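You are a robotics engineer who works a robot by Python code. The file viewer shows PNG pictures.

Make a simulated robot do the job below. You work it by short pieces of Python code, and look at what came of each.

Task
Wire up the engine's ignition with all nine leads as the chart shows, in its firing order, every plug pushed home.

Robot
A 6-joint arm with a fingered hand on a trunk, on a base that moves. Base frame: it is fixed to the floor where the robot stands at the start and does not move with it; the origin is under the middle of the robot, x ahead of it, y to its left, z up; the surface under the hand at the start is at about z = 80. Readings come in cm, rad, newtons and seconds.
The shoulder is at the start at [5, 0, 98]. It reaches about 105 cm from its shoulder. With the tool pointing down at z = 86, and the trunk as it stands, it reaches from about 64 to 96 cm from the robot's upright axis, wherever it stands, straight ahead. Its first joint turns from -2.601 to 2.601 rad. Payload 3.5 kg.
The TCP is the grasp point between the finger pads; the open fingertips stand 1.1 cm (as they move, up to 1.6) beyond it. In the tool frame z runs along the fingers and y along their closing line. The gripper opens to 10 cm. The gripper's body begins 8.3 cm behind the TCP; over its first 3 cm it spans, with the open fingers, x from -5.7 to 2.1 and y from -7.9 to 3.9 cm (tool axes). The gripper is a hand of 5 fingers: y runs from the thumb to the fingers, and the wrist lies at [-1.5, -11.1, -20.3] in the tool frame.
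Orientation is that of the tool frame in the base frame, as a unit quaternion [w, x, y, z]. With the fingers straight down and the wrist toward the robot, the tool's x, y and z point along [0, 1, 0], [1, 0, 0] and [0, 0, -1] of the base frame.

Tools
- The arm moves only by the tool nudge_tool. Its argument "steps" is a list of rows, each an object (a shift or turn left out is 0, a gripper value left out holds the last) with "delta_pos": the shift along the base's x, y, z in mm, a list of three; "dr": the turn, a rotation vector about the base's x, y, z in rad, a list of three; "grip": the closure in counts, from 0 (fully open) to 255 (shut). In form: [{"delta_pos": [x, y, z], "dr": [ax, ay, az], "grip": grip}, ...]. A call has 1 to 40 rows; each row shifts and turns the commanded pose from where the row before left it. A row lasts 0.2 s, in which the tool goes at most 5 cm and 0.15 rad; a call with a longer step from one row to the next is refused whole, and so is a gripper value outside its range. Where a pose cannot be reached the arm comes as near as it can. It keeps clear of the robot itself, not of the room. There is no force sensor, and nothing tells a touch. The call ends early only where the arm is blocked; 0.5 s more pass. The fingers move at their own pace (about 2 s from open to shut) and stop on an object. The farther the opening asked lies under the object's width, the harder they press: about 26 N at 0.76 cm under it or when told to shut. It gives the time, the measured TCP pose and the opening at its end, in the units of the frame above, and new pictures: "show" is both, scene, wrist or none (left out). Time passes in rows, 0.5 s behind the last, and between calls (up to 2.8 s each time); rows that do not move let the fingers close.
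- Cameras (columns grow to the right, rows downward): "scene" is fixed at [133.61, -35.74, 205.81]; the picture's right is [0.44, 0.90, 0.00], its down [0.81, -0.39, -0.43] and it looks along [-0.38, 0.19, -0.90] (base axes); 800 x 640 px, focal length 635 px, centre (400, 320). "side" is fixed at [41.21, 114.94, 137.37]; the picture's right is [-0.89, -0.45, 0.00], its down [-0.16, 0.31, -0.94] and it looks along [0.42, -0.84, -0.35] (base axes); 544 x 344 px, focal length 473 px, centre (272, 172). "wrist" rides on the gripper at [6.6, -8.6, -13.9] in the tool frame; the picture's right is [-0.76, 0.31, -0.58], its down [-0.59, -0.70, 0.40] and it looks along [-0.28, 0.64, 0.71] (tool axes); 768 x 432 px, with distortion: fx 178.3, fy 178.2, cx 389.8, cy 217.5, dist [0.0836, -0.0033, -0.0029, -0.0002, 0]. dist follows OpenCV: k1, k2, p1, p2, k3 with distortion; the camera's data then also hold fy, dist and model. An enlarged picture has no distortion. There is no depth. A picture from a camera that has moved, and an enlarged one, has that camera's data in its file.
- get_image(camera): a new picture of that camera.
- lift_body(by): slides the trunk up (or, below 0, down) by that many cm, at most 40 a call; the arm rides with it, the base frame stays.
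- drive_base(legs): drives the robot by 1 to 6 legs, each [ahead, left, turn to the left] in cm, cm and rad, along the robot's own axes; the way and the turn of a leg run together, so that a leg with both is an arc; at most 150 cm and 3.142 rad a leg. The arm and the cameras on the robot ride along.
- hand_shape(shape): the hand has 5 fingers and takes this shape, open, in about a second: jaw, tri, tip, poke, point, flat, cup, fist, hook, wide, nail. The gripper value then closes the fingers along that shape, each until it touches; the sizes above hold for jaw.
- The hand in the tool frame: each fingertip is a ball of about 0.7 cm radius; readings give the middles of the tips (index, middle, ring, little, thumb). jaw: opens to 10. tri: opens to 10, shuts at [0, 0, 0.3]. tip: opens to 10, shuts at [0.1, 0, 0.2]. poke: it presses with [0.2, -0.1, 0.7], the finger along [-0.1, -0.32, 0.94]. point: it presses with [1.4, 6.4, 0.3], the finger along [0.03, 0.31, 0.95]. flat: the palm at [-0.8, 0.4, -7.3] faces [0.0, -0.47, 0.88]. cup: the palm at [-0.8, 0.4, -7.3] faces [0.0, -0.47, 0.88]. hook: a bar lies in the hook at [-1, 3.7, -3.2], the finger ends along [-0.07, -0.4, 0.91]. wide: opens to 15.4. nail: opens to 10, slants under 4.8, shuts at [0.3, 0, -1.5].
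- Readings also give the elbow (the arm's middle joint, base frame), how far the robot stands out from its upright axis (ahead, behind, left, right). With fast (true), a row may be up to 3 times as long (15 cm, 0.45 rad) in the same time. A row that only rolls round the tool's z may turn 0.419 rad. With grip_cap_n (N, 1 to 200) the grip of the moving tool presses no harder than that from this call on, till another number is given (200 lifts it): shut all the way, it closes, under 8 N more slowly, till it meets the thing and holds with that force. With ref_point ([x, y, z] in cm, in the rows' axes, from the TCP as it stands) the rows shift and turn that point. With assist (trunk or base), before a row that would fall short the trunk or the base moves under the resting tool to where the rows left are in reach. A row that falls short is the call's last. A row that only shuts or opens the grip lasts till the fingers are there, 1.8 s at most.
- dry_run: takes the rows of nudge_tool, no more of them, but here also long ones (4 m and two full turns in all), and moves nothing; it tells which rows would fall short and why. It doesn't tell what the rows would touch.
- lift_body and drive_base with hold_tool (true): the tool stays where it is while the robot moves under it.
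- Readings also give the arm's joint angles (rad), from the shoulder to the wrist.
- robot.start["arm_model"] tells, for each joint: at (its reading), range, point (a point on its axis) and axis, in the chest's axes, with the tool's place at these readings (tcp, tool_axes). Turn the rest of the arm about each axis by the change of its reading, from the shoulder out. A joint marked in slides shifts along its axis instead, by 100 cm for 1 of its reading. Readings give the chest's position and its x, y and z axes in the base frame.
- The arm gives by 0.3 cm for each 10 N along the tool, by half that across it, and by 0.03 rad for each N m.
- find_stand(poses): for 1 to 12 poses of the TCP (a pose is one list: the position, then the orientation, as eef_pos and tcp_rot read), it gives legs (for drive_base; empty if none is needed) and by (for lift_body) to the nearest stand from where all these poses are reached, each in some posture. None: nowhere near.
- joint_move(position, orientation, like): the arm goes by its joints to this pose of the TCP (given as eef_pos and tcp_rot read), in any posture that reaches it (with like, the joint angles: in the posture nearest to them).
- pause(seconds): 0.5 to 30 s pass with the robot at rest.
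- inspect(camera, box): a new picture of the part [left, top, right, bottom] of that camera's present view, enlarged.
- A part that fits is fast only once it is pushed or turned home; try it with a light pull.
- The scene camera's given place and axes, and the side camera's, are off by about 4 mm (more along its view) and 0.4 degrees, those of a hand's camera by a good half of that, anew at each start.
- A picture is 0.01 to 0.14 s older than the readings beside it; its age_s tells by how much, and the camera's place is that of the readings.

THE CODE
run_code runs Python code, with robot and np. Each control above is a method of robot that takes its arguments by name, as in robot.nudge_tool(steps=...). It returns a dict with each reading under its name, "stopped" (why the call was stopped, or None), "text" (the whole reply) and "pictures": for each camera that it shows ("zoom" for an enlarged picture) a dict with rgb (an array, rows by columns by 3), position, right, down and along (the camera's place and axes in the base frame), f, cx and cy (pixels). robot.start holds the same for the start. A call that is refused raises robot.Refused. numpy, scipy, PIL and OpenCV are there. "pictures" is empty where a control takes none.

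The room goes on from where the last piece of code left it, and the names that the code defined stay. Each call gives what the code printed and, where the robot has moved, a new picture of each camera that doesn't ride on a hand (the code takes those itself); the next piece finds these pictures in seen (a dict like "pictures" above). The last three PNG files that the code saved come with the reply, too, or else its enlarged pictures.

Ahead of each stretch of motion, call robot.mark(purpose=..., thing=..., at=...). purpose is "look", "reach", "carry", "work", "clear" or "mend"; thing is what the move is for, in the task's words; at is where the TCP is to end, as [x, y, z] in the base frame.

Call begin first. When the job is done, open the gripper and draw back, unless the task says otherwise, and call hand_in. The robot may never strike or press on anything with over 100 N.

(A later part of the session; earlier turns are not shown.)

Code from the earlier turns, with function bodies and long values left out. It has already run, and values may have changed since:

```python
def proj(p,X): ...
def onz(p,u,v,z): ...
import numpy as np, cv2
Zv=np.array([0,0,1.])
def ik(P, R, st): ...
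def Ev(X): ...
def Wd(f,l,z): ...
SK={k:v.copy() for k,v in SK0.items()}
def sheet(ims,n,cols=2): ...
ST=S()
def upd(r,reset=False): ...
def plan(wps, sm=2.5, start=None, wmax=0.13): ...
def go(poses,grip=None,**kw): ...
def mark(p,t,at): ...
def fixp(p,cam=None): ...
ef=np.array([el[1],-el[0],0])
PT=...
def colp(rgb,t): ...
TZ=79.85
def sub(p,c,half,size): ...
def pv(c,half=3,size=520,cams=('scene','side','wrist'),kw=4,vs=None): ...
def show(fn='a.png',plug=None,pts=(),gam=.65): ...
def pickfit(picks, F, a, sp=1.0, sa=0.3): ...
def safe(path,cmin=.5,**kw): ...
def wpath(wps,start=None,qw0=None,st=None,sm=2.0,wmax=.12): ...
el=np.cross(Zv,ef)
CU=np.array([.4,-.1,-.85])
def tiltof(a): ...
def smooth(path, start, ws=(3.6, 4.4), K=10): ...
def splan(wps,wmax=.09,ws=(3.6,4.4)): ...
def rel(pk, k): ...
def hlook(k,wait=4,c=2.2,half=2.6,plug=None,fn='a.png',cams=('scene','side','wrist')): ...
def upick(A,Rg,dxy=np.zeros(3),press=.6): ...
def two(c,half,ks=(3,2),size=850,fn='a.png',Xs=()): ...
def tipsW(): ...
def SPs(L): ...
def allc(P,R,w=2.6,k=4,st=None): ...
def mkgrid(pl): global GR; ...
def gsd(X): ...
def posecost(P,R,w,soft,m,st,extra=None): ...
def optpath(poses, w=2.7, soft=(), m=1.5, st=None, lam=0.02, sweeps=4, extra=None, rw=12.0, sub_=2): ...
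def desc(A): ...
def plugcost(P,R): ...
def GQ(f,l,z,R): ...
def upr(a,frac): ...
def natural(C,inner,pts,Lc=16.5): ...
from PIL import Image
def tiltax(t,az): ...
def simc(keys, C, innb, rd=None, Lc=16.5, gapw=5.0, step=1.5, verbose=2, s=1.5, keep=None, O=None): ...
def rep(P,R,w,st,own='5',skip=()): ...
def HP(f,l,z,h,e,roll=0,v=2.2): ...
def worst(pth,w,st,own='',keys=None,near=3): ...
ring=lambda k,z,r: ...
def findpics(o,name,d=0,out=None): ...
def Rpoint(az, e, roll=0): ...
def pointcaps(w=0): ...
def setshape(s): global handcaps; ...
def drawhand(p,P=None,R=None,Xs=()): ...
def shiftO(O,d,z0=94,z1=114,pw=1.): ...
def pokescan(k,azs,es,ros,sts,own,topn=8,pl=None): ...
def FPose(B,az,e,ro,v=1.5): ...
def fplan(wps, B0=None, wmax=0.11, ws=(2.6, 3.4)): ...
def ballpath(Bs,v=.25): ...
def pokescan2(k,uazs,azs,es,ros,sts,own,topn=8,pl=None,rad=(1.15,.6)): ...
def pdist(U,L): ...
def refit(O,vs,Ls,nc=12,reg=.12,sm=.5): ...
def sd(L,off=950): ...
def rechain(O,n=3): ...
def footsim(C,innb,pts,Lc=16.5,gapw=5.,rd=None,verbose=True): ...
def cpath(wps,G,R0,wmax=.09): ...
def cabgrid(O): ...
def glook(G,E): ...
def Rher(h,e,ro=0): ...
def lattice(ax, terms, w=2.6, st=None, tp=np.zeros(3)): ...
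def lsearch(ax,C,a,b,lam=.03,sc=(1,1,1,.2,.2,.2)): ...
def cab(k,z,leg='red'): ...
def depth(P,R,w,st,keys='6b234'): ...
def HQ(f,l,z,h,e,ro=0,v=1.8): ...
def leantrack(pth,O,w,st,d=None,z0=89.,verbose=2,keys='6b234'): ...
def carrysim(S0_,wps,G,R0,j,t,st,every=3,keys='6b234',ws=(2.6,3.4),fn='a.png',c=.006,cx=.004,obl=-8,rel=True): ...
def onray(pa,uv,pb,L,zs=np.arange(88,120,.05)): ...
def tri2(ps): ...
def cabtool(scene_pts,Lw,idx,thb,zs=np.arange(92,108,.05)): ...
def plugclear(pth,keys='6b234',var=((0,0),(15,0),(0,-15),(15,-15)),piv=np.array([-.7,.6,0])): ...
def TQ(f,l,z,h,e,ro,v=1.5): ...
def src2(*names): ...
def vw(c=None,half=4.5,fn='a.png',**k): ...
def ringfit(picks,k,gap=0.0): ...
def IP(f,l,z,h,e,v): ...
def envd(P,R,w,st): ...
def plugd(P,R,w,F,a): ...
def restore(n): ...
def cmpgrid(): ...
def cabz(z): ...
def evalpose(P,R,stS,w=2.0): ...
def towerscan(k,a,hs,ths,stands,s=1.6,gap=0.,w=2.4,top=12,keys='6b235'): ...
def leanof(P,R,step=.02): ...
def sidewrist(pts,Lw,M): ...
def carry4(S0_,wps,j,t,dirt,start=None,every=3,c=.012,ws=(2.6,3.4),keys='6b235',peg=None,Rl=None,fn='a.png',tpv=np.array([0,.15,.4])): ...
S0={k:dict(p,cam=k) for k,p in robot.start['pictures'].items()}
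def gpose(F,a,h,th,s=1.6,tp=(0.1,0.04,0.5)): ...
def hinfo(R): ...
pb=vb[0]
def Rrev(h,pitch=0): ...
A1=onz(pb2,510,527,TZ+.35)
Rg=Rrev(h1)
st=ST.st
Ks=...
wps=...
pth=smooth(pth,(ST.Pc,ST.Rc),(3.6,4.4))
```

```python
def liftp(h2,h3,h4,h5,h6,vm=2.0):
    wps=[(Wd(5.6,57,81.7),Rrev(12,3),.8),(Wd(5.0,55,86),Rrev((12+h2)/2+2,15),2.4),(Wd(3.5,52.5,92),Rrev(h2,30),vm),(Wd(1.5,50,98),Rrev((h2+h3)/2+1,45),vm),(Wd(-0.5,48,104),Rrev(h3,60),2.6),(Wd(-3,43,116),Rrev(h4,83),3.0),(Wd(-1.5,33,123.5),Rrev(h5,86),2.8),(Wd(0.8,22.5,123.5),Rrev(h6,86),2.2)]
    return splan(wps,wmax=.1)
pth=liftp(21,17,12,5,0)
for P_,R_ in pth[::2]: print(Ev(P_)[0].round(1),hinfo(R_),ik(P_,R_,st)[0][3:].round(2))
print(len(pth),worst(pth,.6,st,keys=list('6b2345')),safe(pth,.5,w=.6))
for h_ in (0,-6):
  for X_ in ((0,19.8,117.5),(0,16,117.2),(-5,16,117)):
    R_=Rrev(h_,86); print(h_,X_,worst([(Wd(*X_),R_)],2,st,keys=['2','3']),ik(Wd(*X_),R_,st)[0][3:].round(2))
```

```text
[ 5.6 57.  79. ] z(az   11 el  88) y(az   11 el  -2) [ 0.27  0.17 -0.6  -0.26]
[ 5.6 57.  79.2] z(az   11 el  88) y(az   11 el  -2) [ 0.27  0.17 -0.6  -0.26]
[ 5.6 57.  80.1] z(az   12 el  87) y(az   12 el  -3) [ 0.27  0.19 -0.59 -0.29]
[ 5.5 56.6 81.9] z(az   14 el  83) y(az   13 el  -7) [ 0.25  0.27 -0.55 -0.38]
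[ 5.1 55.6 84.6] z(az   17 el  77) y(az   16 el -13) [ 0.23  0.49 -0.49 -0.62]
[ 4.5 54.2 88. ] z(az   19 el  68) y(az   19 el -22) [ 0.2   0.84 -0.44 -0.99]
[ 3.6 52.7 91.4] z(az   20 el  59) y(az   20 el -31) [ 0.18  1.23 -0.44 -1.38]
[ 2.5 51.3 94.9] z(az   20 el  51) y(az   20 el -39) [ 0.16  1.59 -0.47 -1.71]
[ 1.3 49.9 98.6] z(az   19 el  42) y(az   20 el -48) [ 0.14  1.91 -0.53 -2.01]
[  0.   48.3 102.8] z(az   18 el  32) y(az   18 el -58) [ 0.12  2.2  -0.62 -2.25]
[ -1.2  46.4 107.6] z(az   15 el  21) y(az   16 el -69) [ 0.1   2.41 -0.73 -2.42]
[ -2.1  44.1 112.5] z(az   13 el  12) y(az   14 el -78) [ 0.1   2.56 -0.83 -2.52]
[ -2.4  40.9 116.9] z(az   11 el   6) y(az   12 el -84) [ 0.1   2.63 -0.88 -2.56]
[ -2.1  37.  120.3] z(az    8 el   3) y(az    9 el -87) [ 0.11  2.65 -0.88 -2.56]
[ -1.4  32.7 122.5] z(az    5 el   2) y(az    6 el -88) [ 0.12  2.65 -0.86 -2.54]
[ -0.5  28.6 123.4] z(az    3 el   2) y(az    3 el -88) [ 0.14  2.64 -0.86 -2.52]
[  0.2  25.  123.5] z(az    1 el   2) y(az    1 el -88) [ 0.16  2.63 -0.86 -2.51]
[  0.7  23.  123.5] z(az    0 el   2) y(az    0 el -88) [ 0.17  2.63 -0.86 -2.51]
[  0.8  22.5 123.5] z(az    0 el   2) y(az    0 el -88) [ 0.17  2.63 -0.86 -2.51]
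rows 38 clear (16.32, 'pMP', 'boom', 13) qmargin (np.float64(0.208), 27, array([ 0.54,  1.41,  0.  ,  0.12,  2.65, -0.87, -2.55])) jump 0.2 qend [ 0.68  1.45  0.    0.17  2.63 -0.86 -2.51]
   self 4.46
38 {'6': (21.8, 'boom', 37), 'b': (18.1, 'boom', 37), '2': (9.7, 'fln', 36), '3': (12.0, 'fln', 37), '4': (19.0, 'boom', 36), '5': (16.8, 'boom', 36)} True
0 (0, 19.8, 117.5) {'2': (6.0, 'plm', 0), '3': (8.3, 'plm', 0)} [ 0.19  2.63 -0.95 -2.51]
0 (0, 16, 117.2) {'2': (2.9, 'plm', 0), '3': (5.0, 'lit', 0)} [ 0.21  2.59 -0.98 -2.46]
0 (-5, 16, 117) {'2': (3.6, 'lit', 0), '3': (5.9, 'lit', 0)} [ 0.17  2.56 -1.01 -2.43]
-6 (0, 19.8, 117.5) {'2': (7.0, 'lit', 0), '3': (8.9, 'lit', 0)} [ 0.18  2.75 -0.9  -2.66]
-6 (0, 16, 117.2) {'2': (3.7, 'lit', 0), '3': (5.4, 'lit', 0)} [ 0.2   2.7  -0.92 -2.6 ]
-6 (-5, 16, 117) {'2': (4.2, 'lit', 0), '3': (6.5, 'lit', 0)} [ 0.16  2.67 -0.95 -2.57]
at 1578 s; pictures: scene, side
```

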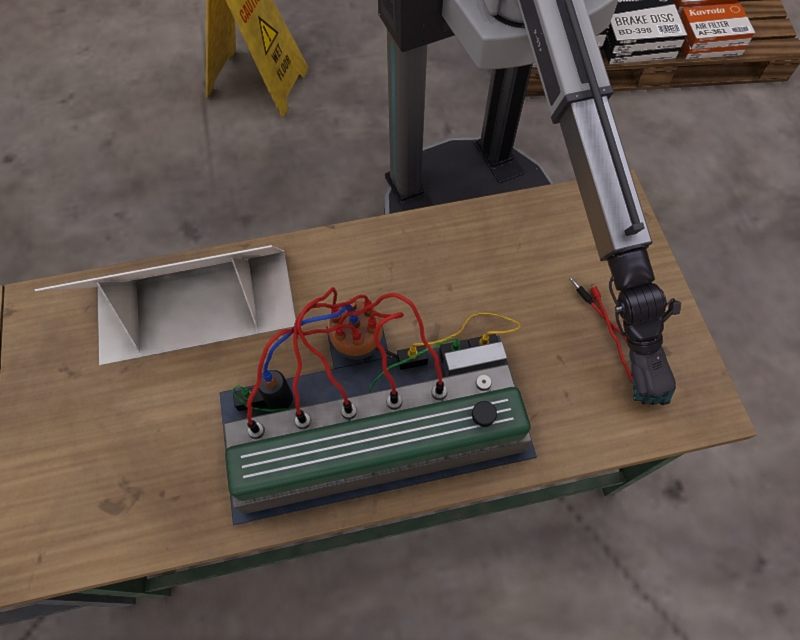

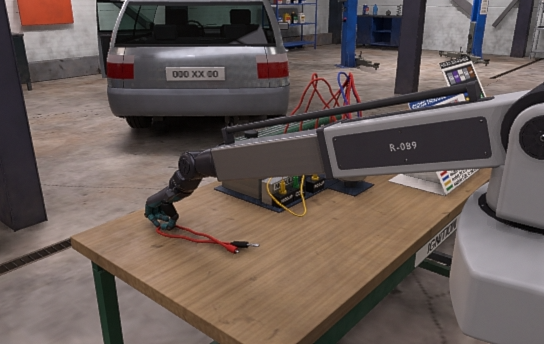

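```python
mark('carry','black plug of lead 1 to cylinder 1',Wd(0,20,118))
go(plan([(Wd(5.55,56.7,82.0),Rrev(13,5),.8)],sm=1.5))
pv(ST.P+ST.R@CU,2.6,700,kw=5,cams=('side','wrist')); show('a.png',pts=tipsW())
```

```text
t 1579.4 P [117.59  28.34  81.81] E [ 5.634 56.675 81.81 ] err [ 0.076 -0.044 -0.19 ] rerr [-0.002  0.006 -0.001] w 0.07 stopped None
   q [ 0.18   1.29   0.     0.257  0.264 -0.553 -0.372] stand [-82.704  49.346 121.06 ] -0.029 idx [ 0.4   0.67 -1.51] thb [ 0.29 -0.95 -1.61]
at 1579 s; pictures: scene, side, a.png
```

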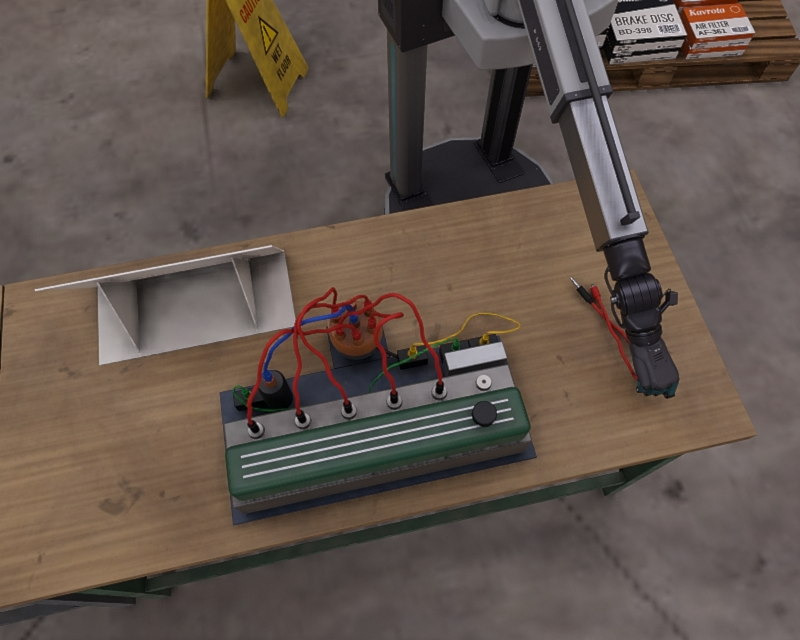

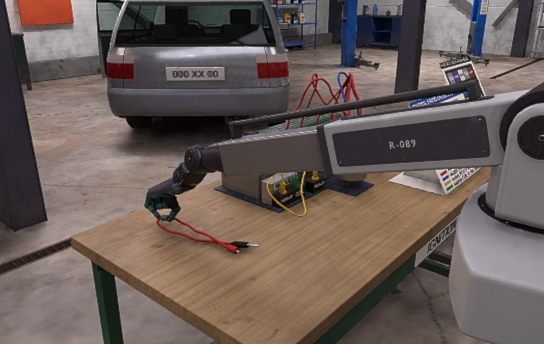

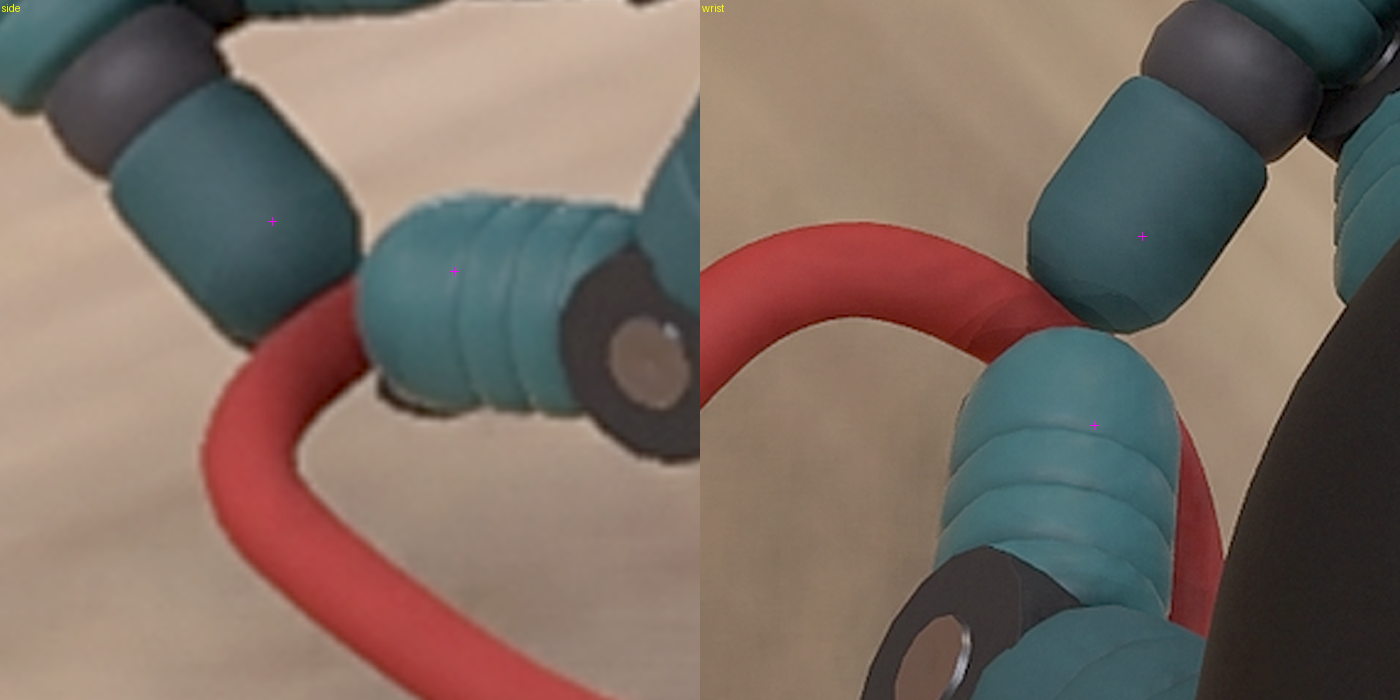

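```python
wps=[(Wd(5.0,55,86),Rrev(18,16),2.0),(Wd(3.5,52.5,92),Rrev(21,31),2.0),(Wd(1.0,50,98),Rrev(20,46),2.0),(Wd(-2,48,104),Rrev(17,61),2.2),(Wd(-5,45,111),Rrev(14,76),2.2),(Wd(-4.5,41,119),Rrev(10,85),2.8),(Wd(-2,33,123.5),Rrev(4,86),2.8),(Wd(0,22,123.5),Rrev(-3,86),2.2)]
pth=splan(wps,wmax=.1); print(len(pth))
assert safe(pth,.5,w=.6)
go(pth); upd(robot.pause(seconds=4))
v=two(Wd(-1,22,106),19,(2.5,1.6),900,'a.png')
pv(SK['C1']+Zv*6,7,800,kw=5,cams=('scene','side')); show('b.png',pts=[SK['C1']])
```

```text
36
rows 36 clear (16.37, 'pMP', 'boom', 9) qmargin (np.float64(0.183), 34, array([ 0.67,  1.45,  0.  ,  0.16,  2.68, -0.83, -2.57])) jump 0.21 qend [ 0.67  1.45  0.    0.16  2.68 -0.83 -2.57]
   self 4.47
t 1587.2 P [103.95  -4.11 123.59] E [ -0.032  21.934 123.59 ] err [-0.047 -0.057  0.09 ] rerr [0.004 0.005 0.004] w 0.06 stopped None
   q [ 0.675  1.447  0.     0.164  2.674 -0.831 -2.564] stand [-82.661  49.253 120.93 ] -0.029 idx [ 0.4   0.67 -1.51] thb [ 0.17 -0.93 -1.52]
at 1594 s; pictures: scene, side, a.png, b.png
```

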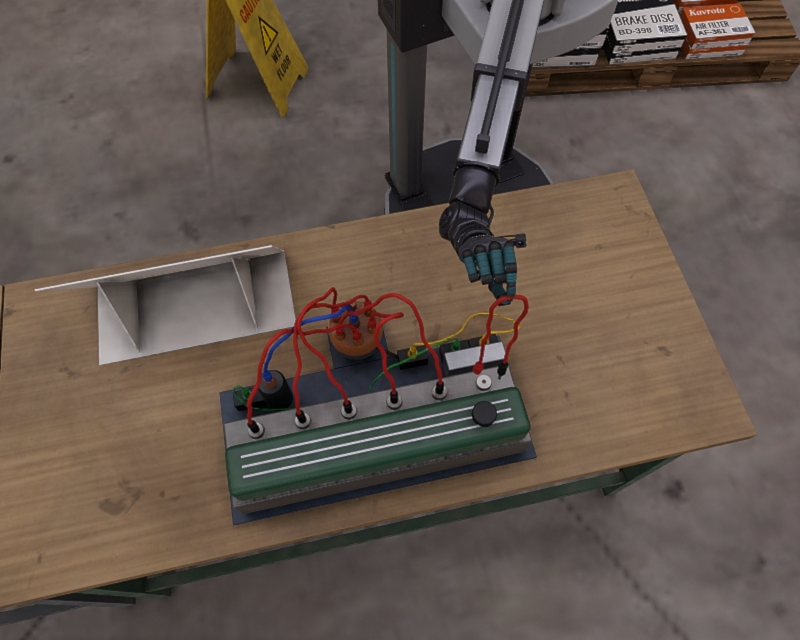

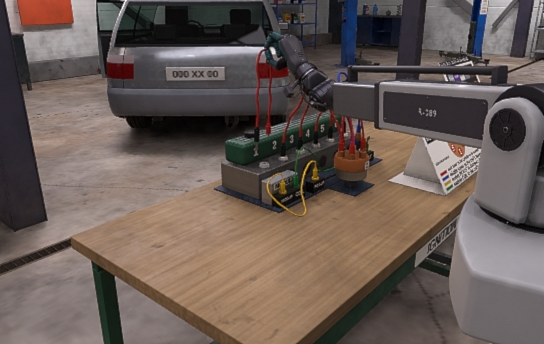

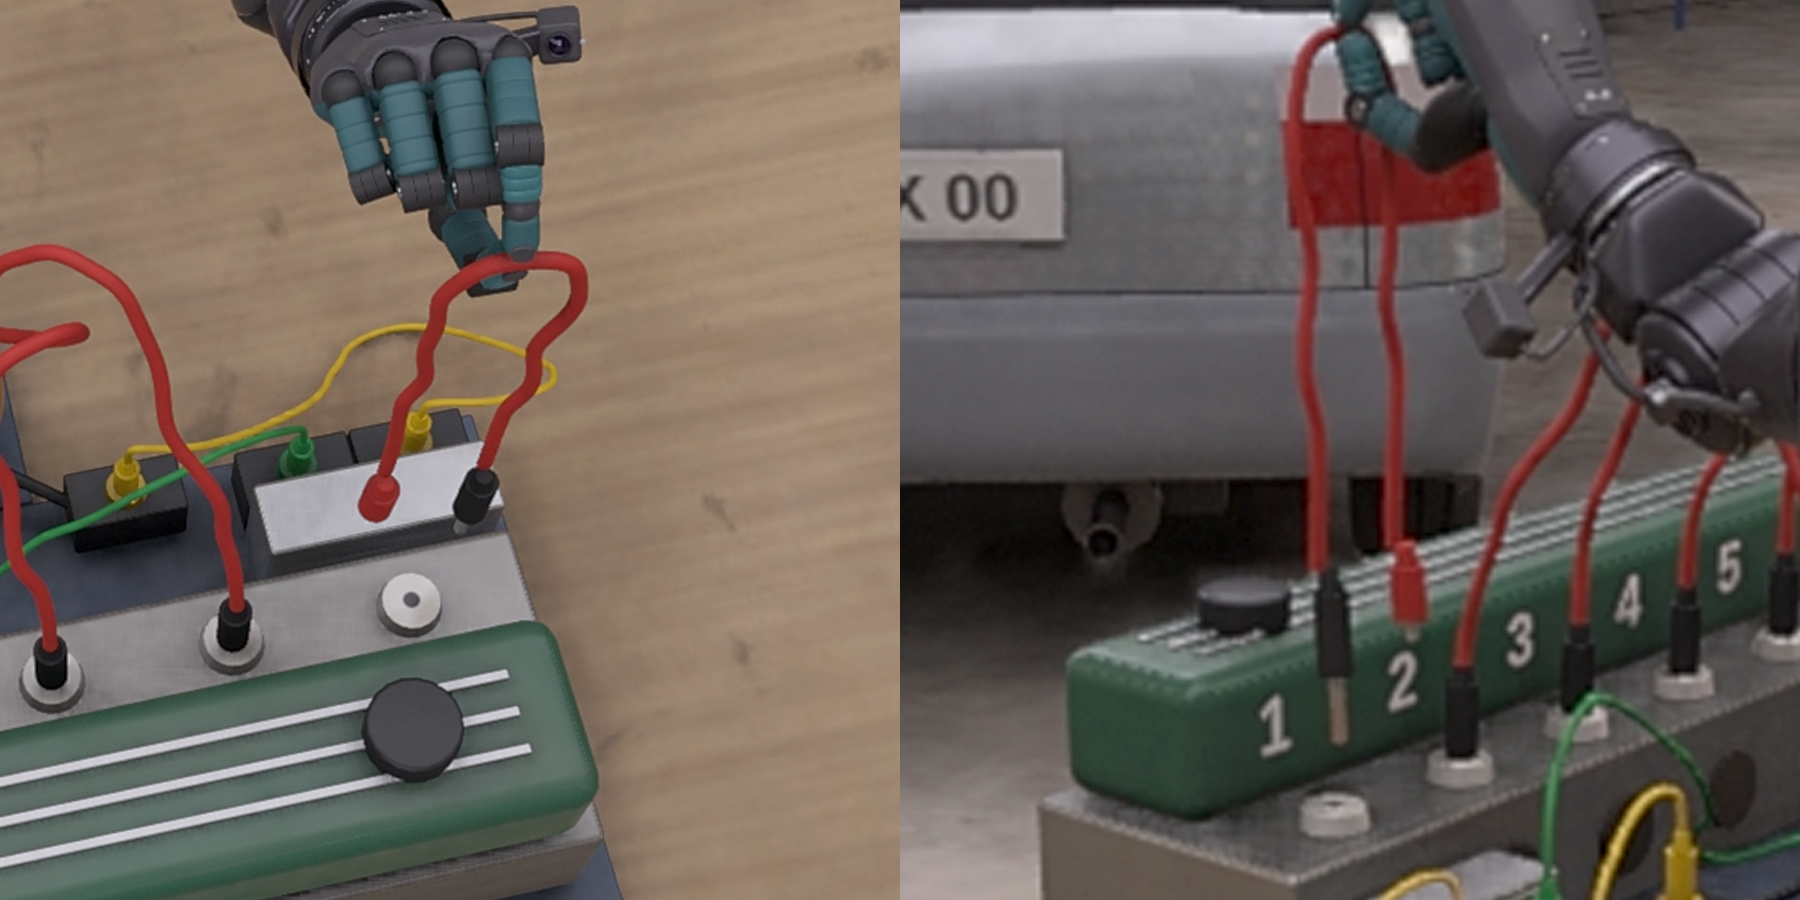

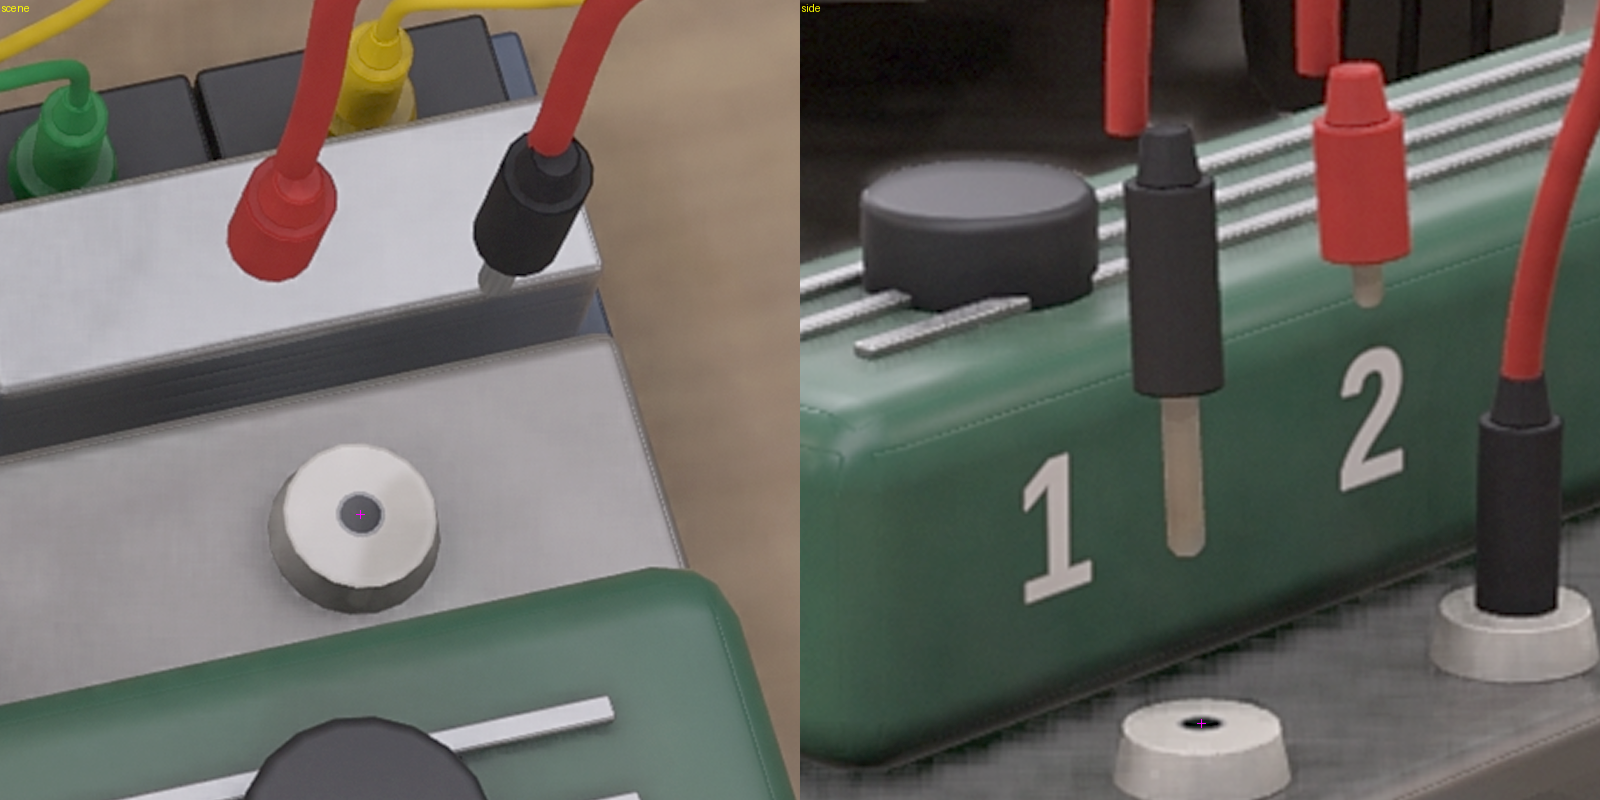

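```python
upd(robot.pause(seconds=6))
pv(SK['C1']+Zv*6,7,800,kw=5,cams=('scene','side')); show('b.png',pts=[SK['C1']])
```

```text
at 1603 s; pictures: scene, side, b.png
```

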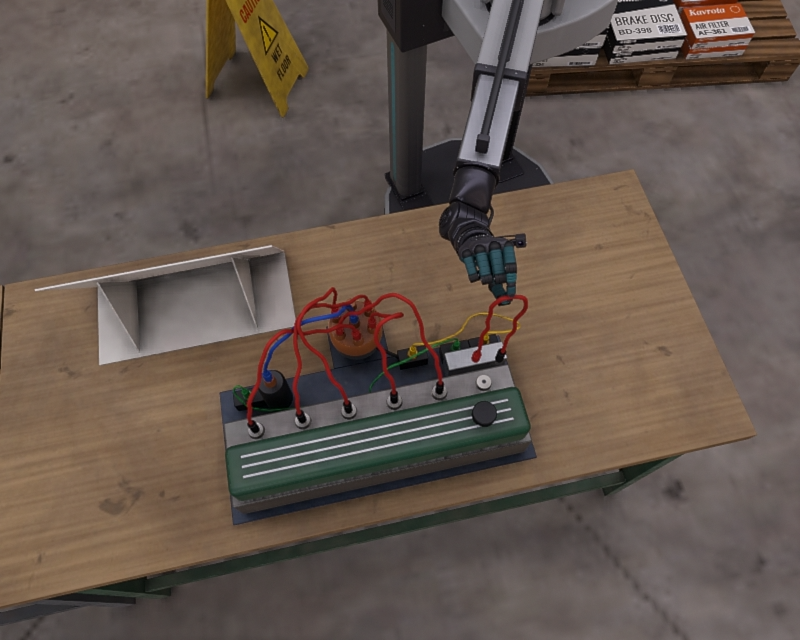

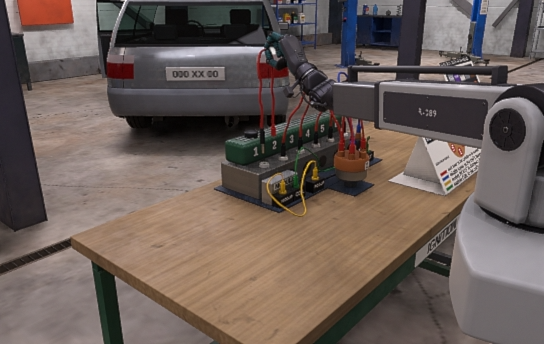

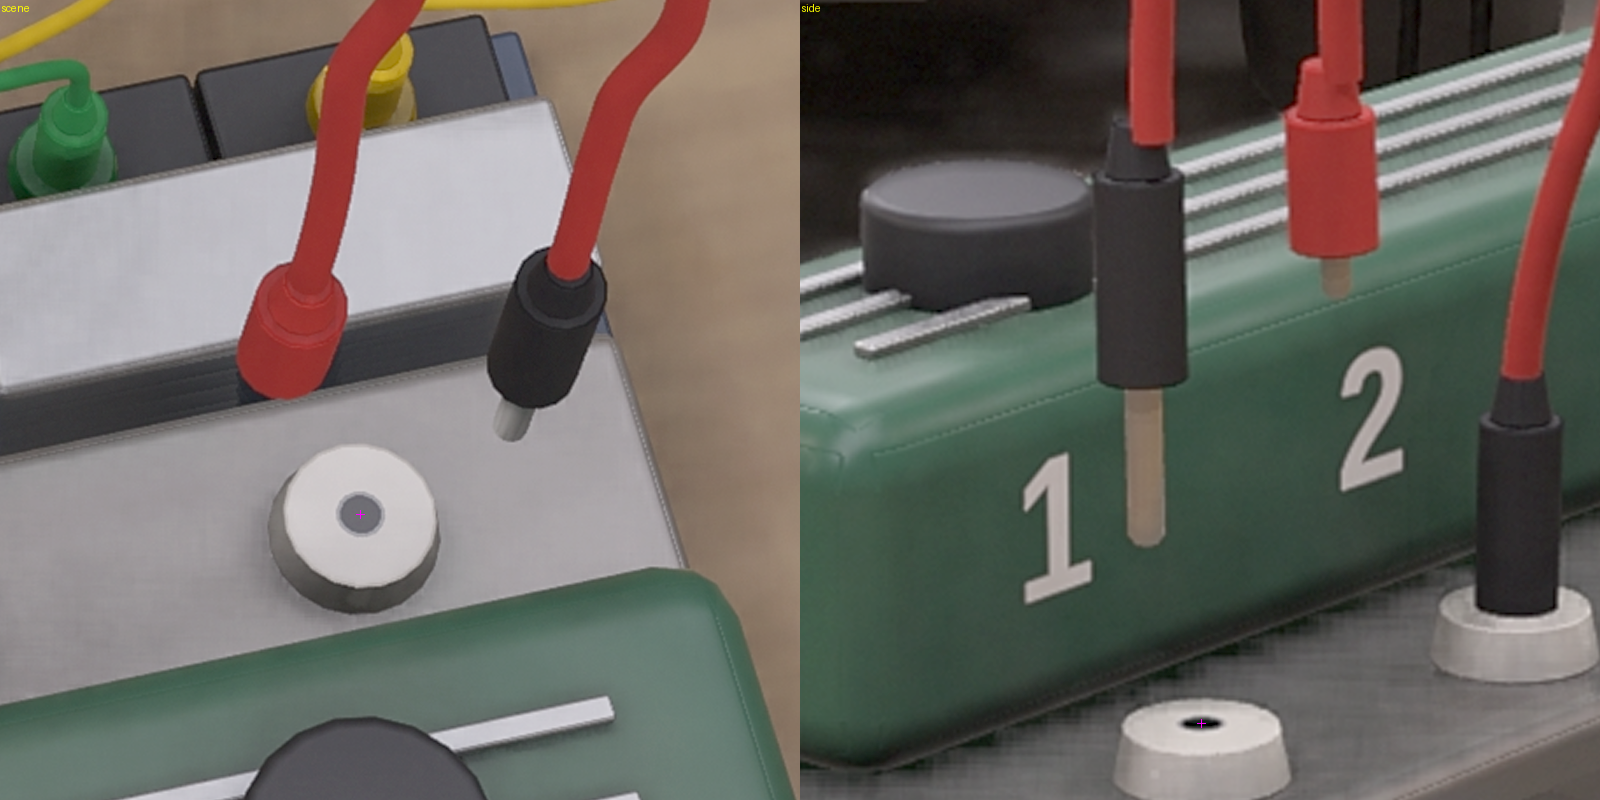

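```python
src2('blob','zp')
def blk(cam,c,half):
    uv=proj(S0[cam],c)[0]; H,W=S0[cam]['rgb'].shape[:2]; w,h=int(W/5),int(H/5); u0=int(uv[0]-w/2); v0=int(uv[1]-h/2)
    r=robot.inspect(camera=cam,box=[u0,v0,u0+w,v0+h]); p=r['pictures']['zoom']; p['cam']=cam; return r,sub(fixp(p),c,half,300)
out=[];ims=[]
for i in range(12):
    r,p=blk('scene',SK['C1']+Zv*6+el*2.5,4.5); g=p['rgb'].astype(float); m=(colp(p['rgb'],'red')>.5)
    out.append((r.get('time_s'),p.get('age_s'))); ims.append(Image.fromarray(p['rgb']))
print(out,list(r.keys()),list(r['pictures']['zoom'].keys())); sheet(ims,'a.png',6)
```

```text
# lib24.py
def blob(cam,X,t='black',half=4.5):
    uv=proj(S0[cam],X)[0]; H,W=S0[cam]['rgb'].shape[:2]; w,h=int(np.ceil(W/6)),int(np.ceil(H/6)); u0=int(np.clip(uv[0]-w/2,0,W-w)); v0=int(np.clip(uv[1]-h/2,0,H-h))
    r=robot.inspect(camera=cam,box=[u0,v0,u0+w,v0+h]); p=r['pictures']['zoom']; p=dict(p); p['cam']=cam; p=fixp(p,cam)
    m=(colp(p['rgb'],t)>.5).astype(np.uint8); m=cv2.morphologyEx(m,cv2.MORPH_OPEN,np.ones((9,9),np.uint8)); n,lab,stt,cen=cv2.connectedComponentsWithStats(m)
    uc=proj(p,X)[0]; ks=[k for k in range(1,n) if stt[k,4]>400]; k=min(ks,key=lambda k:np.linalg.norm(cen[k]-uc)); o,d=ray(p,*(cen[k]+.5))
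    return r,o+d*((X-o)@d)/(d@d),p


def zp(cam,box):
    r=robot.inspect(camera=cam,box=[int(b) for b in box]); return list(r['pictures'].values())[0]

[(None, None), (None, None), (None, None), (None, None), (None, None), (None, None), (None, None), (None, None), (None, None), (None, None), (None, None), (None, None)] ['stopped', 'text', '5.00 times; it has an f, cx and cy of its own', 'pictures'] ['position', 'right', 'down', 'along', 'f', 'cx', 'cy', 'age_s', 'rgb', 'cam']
at 1606 s; pictures: a.png
```

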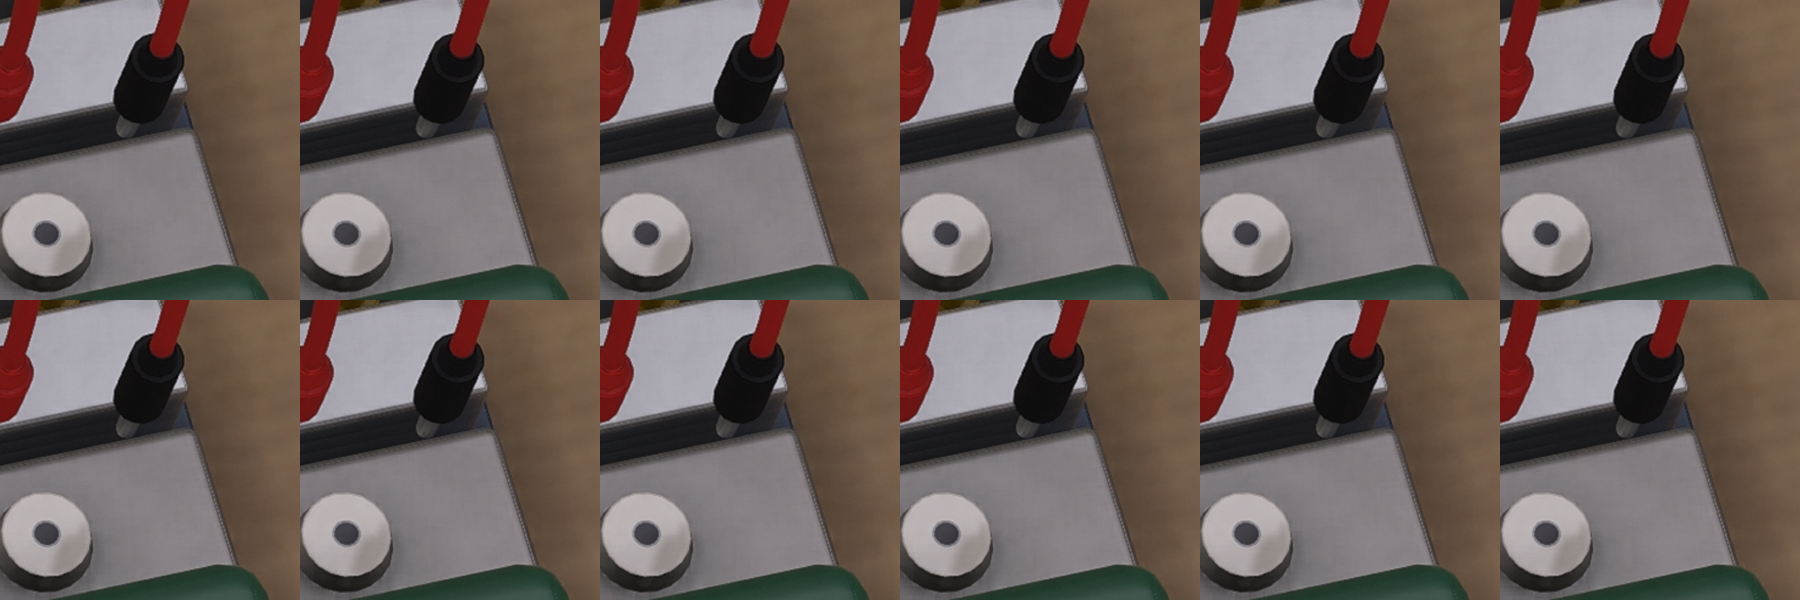

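```python
def track(n=10,dt=.6,c=None):
    out=[]
    for i in range(n):
        r=robot.pause(seconds=dt); upd(r)
        r2,p=blk('scene',c,4.5); g=p['rgb'].astype(float); m=(g.max(2)<38).astype(np.uint8); m=cv2.morphologyEx(m,cv2.MORPH_OPEN,np.ones((19,19),np.uint8))
        n_,lab,stt,cen=cv2.connectedComponentsWithStats(m); k=1+np.argmax(stt[1:,4]); X=onz(p,*cen[k],c[2]); out.append(np.r_[r['time_s']-r2['pictures']['zoom']['age_s'],Ev(X)[0][:2],stt[k,4]])
    return np.array(out)
T_=track(12,.6,SK['C1']+Zv*9+el*2.5); print(T_.round(2))
```

```text
[[1606.35   -0.08   23.01 6445.  ]
 [1607.35   -0.21   22.85 6683.  ]
 [1608.4    -0.24   22.89 6798.  ]
 [1609.21   -0.07   23.03 6457.  ]
 [1610.34   -0.15   22.86 6676.  ]
 [1611.2    -0.11   22.99 6519.  ]
 [1612.2    -0.06   23.01 6397.  ]
 [1613.23   -0.24   22.8  6528.  ]
 [1614.41   -0.21   22.8  6534.  ]
 [1615.21   -0.09   22.9  6276.  ]
 [1615.81   -0.18   22.79 6484.  ]
 [1616.41   -0.11   22.81 6425.  ]]
at 1616 s; pictures: scene, side, 3479_zoom.png, 3481_zoom.png, 3483_zoom.png
```

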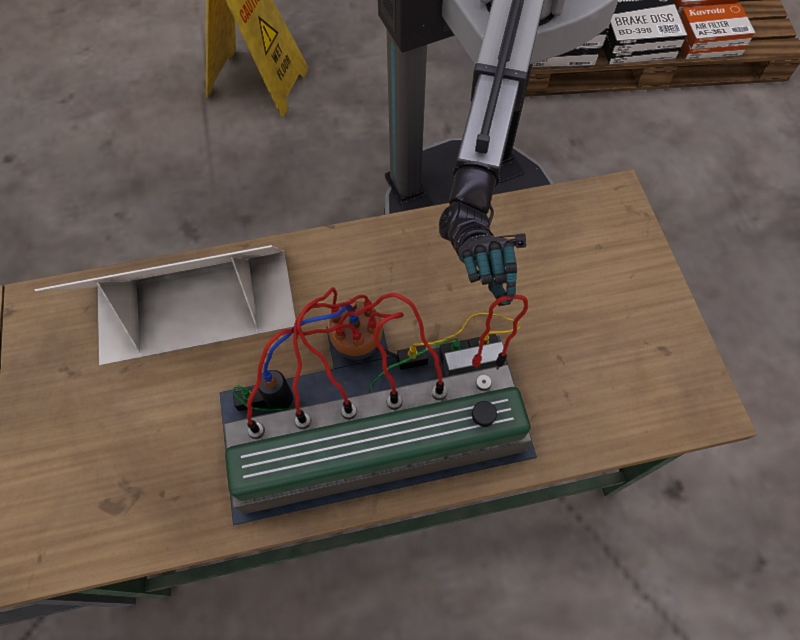

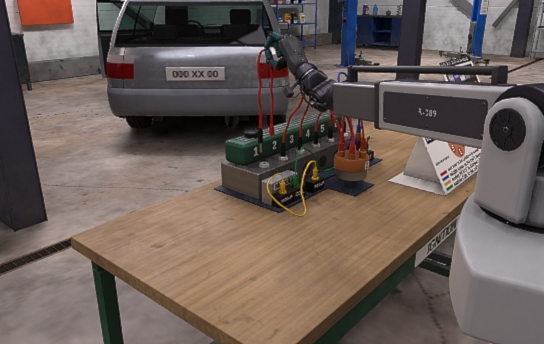

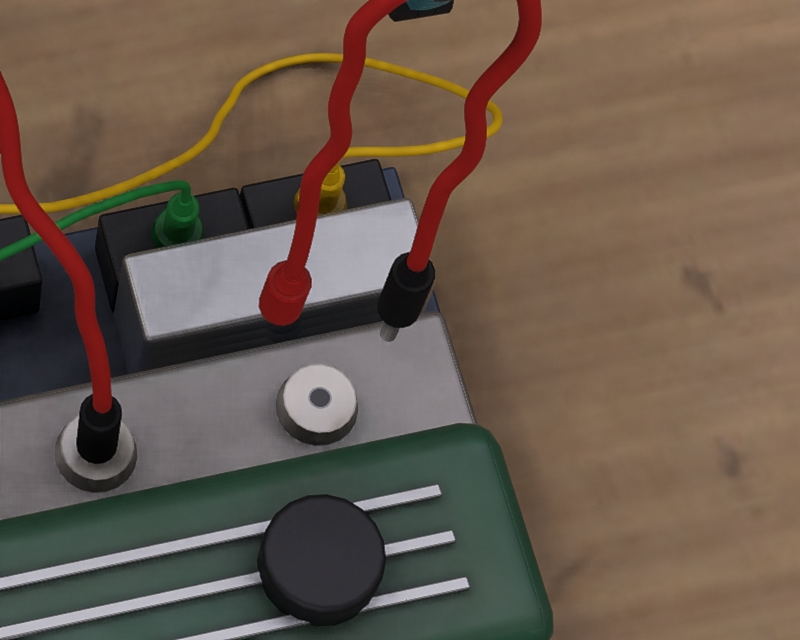

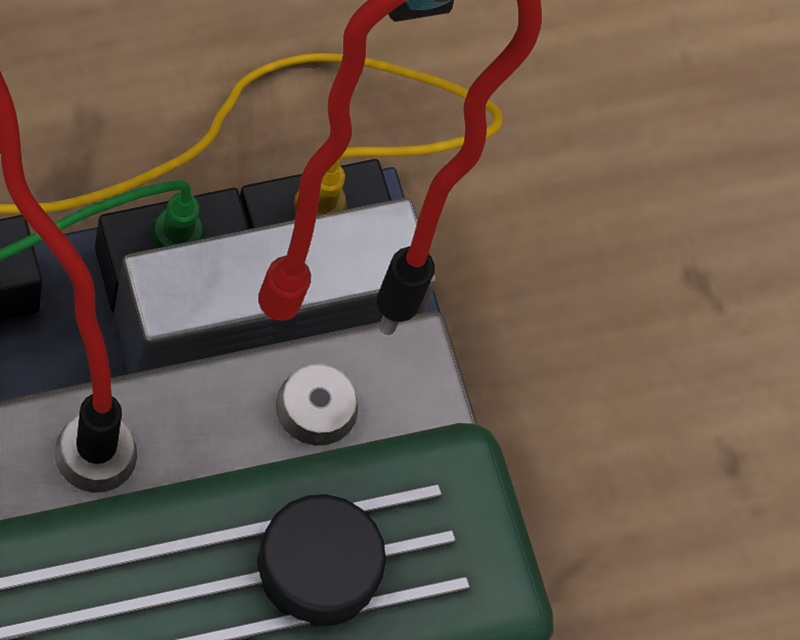

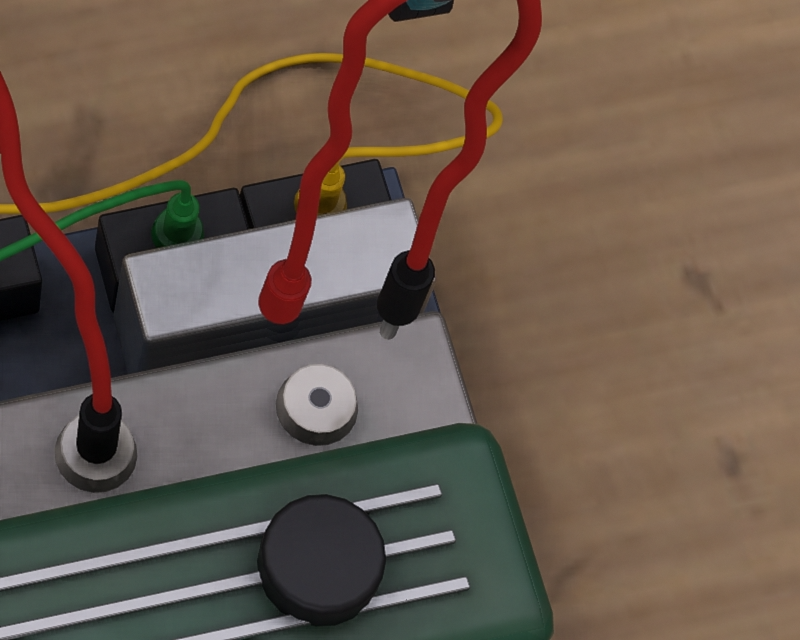

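```python
pv(SK['C1']+Zv*6,7,800,kw=5,cams=('scene','side')); show('b.png',pts=[SK['C1']])
```

```text
at 1616 s; pictures: b.png
```

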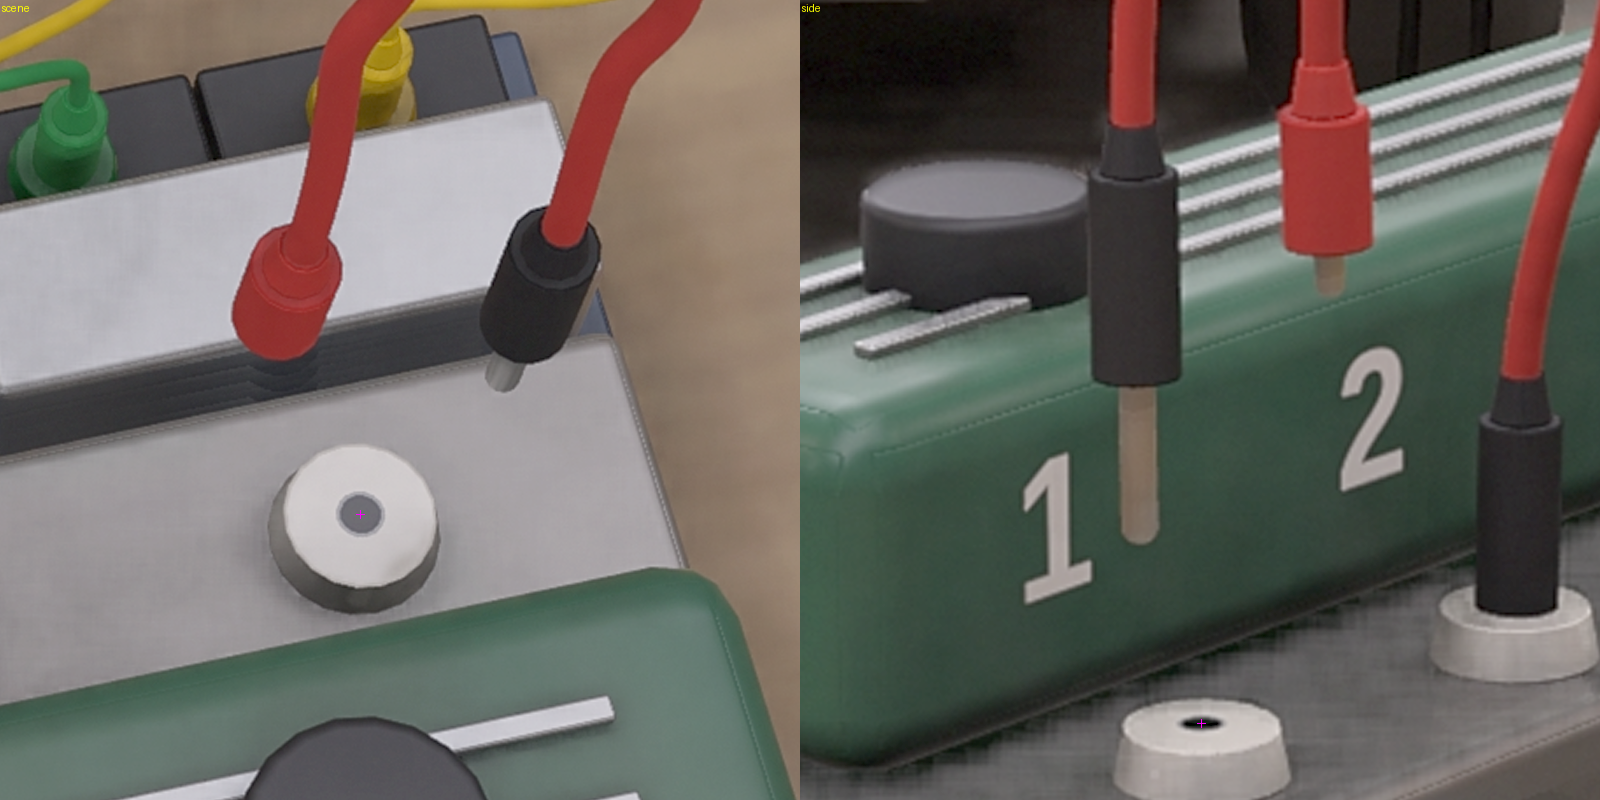

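```python
print(PT['black'])
Lb=PT['black']['Lb']; Lp=PT['black']['Lp']; rp=PT['black']['rp']
Fb,ab=pickfit([(Lp-rp,503,374),(Lp-rp,1140,526),(0,1137,380),(-Lb,555,251),(-Lb,1133,174)],SK['C1']+Zv*7+el*2,-Zv,sp=3)
print('black tip',Ev(Fb+ab*Lp)[0].round(2),tiltof(ab))
Fr,ar=pickfit([(0.7,1329,283),(0,1328,248),(-2.35,296,268),(-2.35,1324,113),(0,277,316)],SK['C1']+Zv*7-el*2,-Zv,sp=3)
print('red tip',Ev(Fr+ar*.95)[0].round(2),tiltof(ar),'az black->red',np.degrees(np.arctan2((Fr-Fb)@el,(Fr-Fb)@ef)).round(),np.linalg.norm((Fr-Fb)[:2]).round(2))
Y=rel([((503,374),(361,514)),((1140,526),(1201,722))],'C1')
```

```text
{'rb': 0.8, 'Lb': 3.6, 'rp': 0.3, 'Lp': 3.0, 'rr': 0.6, 'rc': 0.35}
resid [0.01, 0.03, 0.04, 0.02, 0.02]
black tip [-0.61 24.26 93.94] [-1.2  0.2]
resid [0.01, 0.05, 0.01, 0.03, 0.01]
red tip [-1.09 19.77 97.48] [-1.4 -1. ] az black->red -97.0 4.49
rel f,l,z [-0.62  2.27  4.34] resid [0.0, 0.0]
at 1616 s; pictures: none, as the robot has not moved
```

```python
d=SK['C1']+Zv*(1.1+.3)-Y
pth=splan([(ST.Pc+d,None,.6)],ws=(3.6,4.4,4.0)); print(len(pth)); go(pth)
hlook('C1',wait=3,c=1.6,half=2.4,cams=('scene','side'))
```

```text
19
t 1620.4 P [104.29  -6.47 120.51] E [  0.851  19.719 120.51 ] err [ 0.217 -0.068 -0.05 ] rerr [0.004 0.005 0.004] w 0.06 stopped None
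   q [ 0.7    1.407  0.     0.185  2.669 -0.878 -2.559] stand [-82.661  49.253 120.93 ] -0.029 idx [ 0.4   0.67 -1.51] thb [ 0.17 -0.93 -1.52]
at 1624 s; pictures: scene, side, a.png
```

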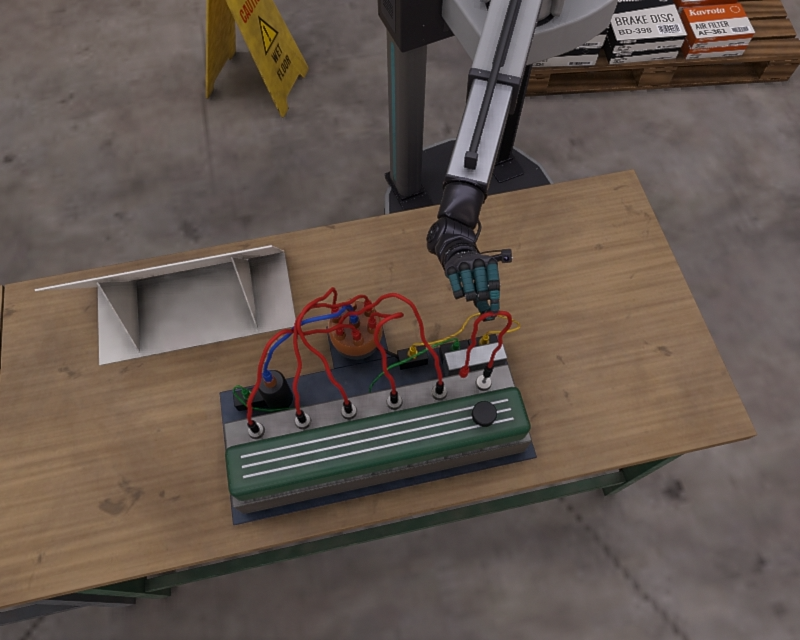

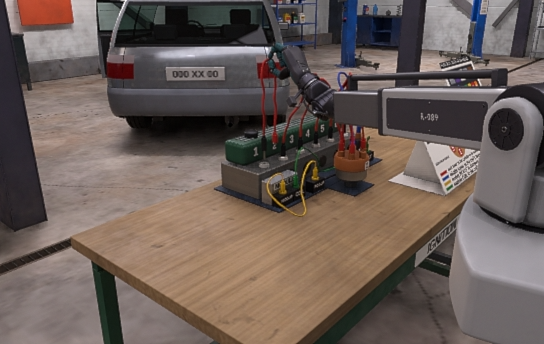

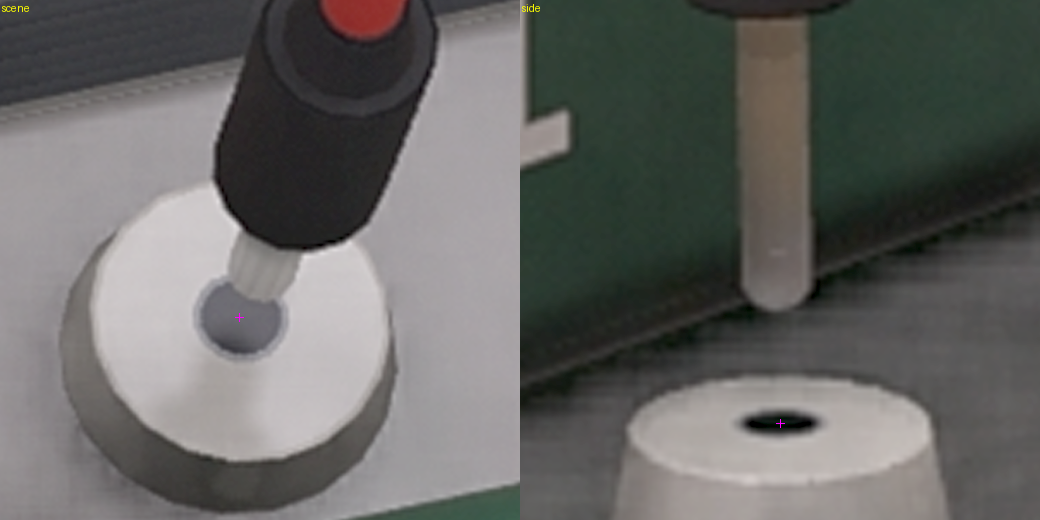

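```python
Y=rel([((262,270),(241,318)),((778,277),(780,423))],'C1')
hlook('C1',wait=0,c=1.6,half=2.4,cams=('scene','side'))
```

```text
rel f,l,z [0.03 0.01 1.42] resid [0.01, 0.01]
at 1624 s; pictures: a.png
```

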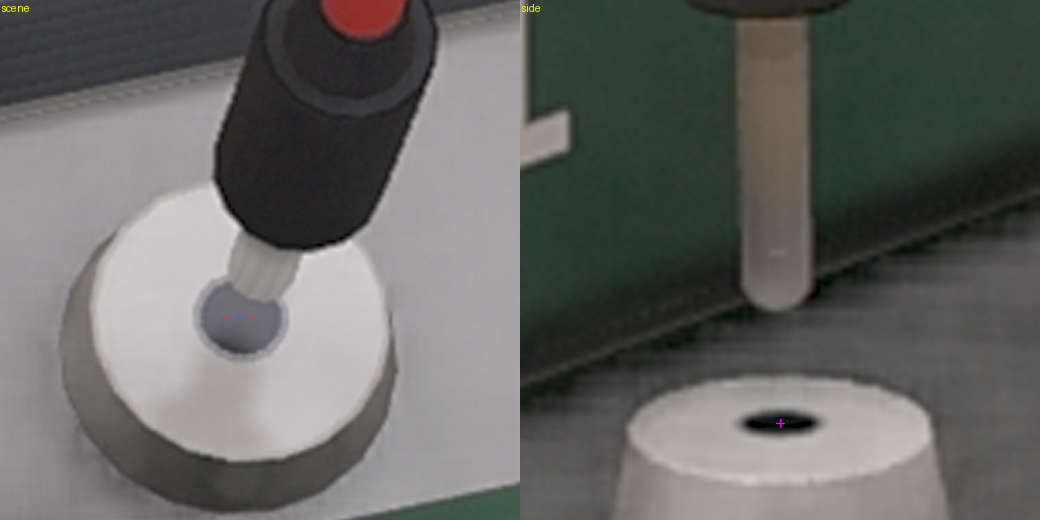

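```python
go(splan([(ST.Pc-Zv*2.35,None,.5)],ws=(3.6,)))
hlook('C1',wait=0,c=2.6,half=3.6,cams=('scene','side'))
v=two(Wd(-1,20,104),17,(2.5,1.7),800,'b.png')
```

```text
t 1625.7 P [104.03  -6.51 118.18] E [  0.607  19.619 118.18 ] err [-0.043 -0.108 -0.03 ] rerr [0.004 0.003 0.003] w 0.06 stopped None
   q [ 0.702  1.37   0.     0.188  2.679 -0.911 -2.578] stand [-82.671  49.251 120.93 ] -0.029 idx [ 0.4   0.67 -1.51] thb [ 0.17 -0.93 -1.52]
at 1627 s; pictures: scene, side, a.png, b.png
```

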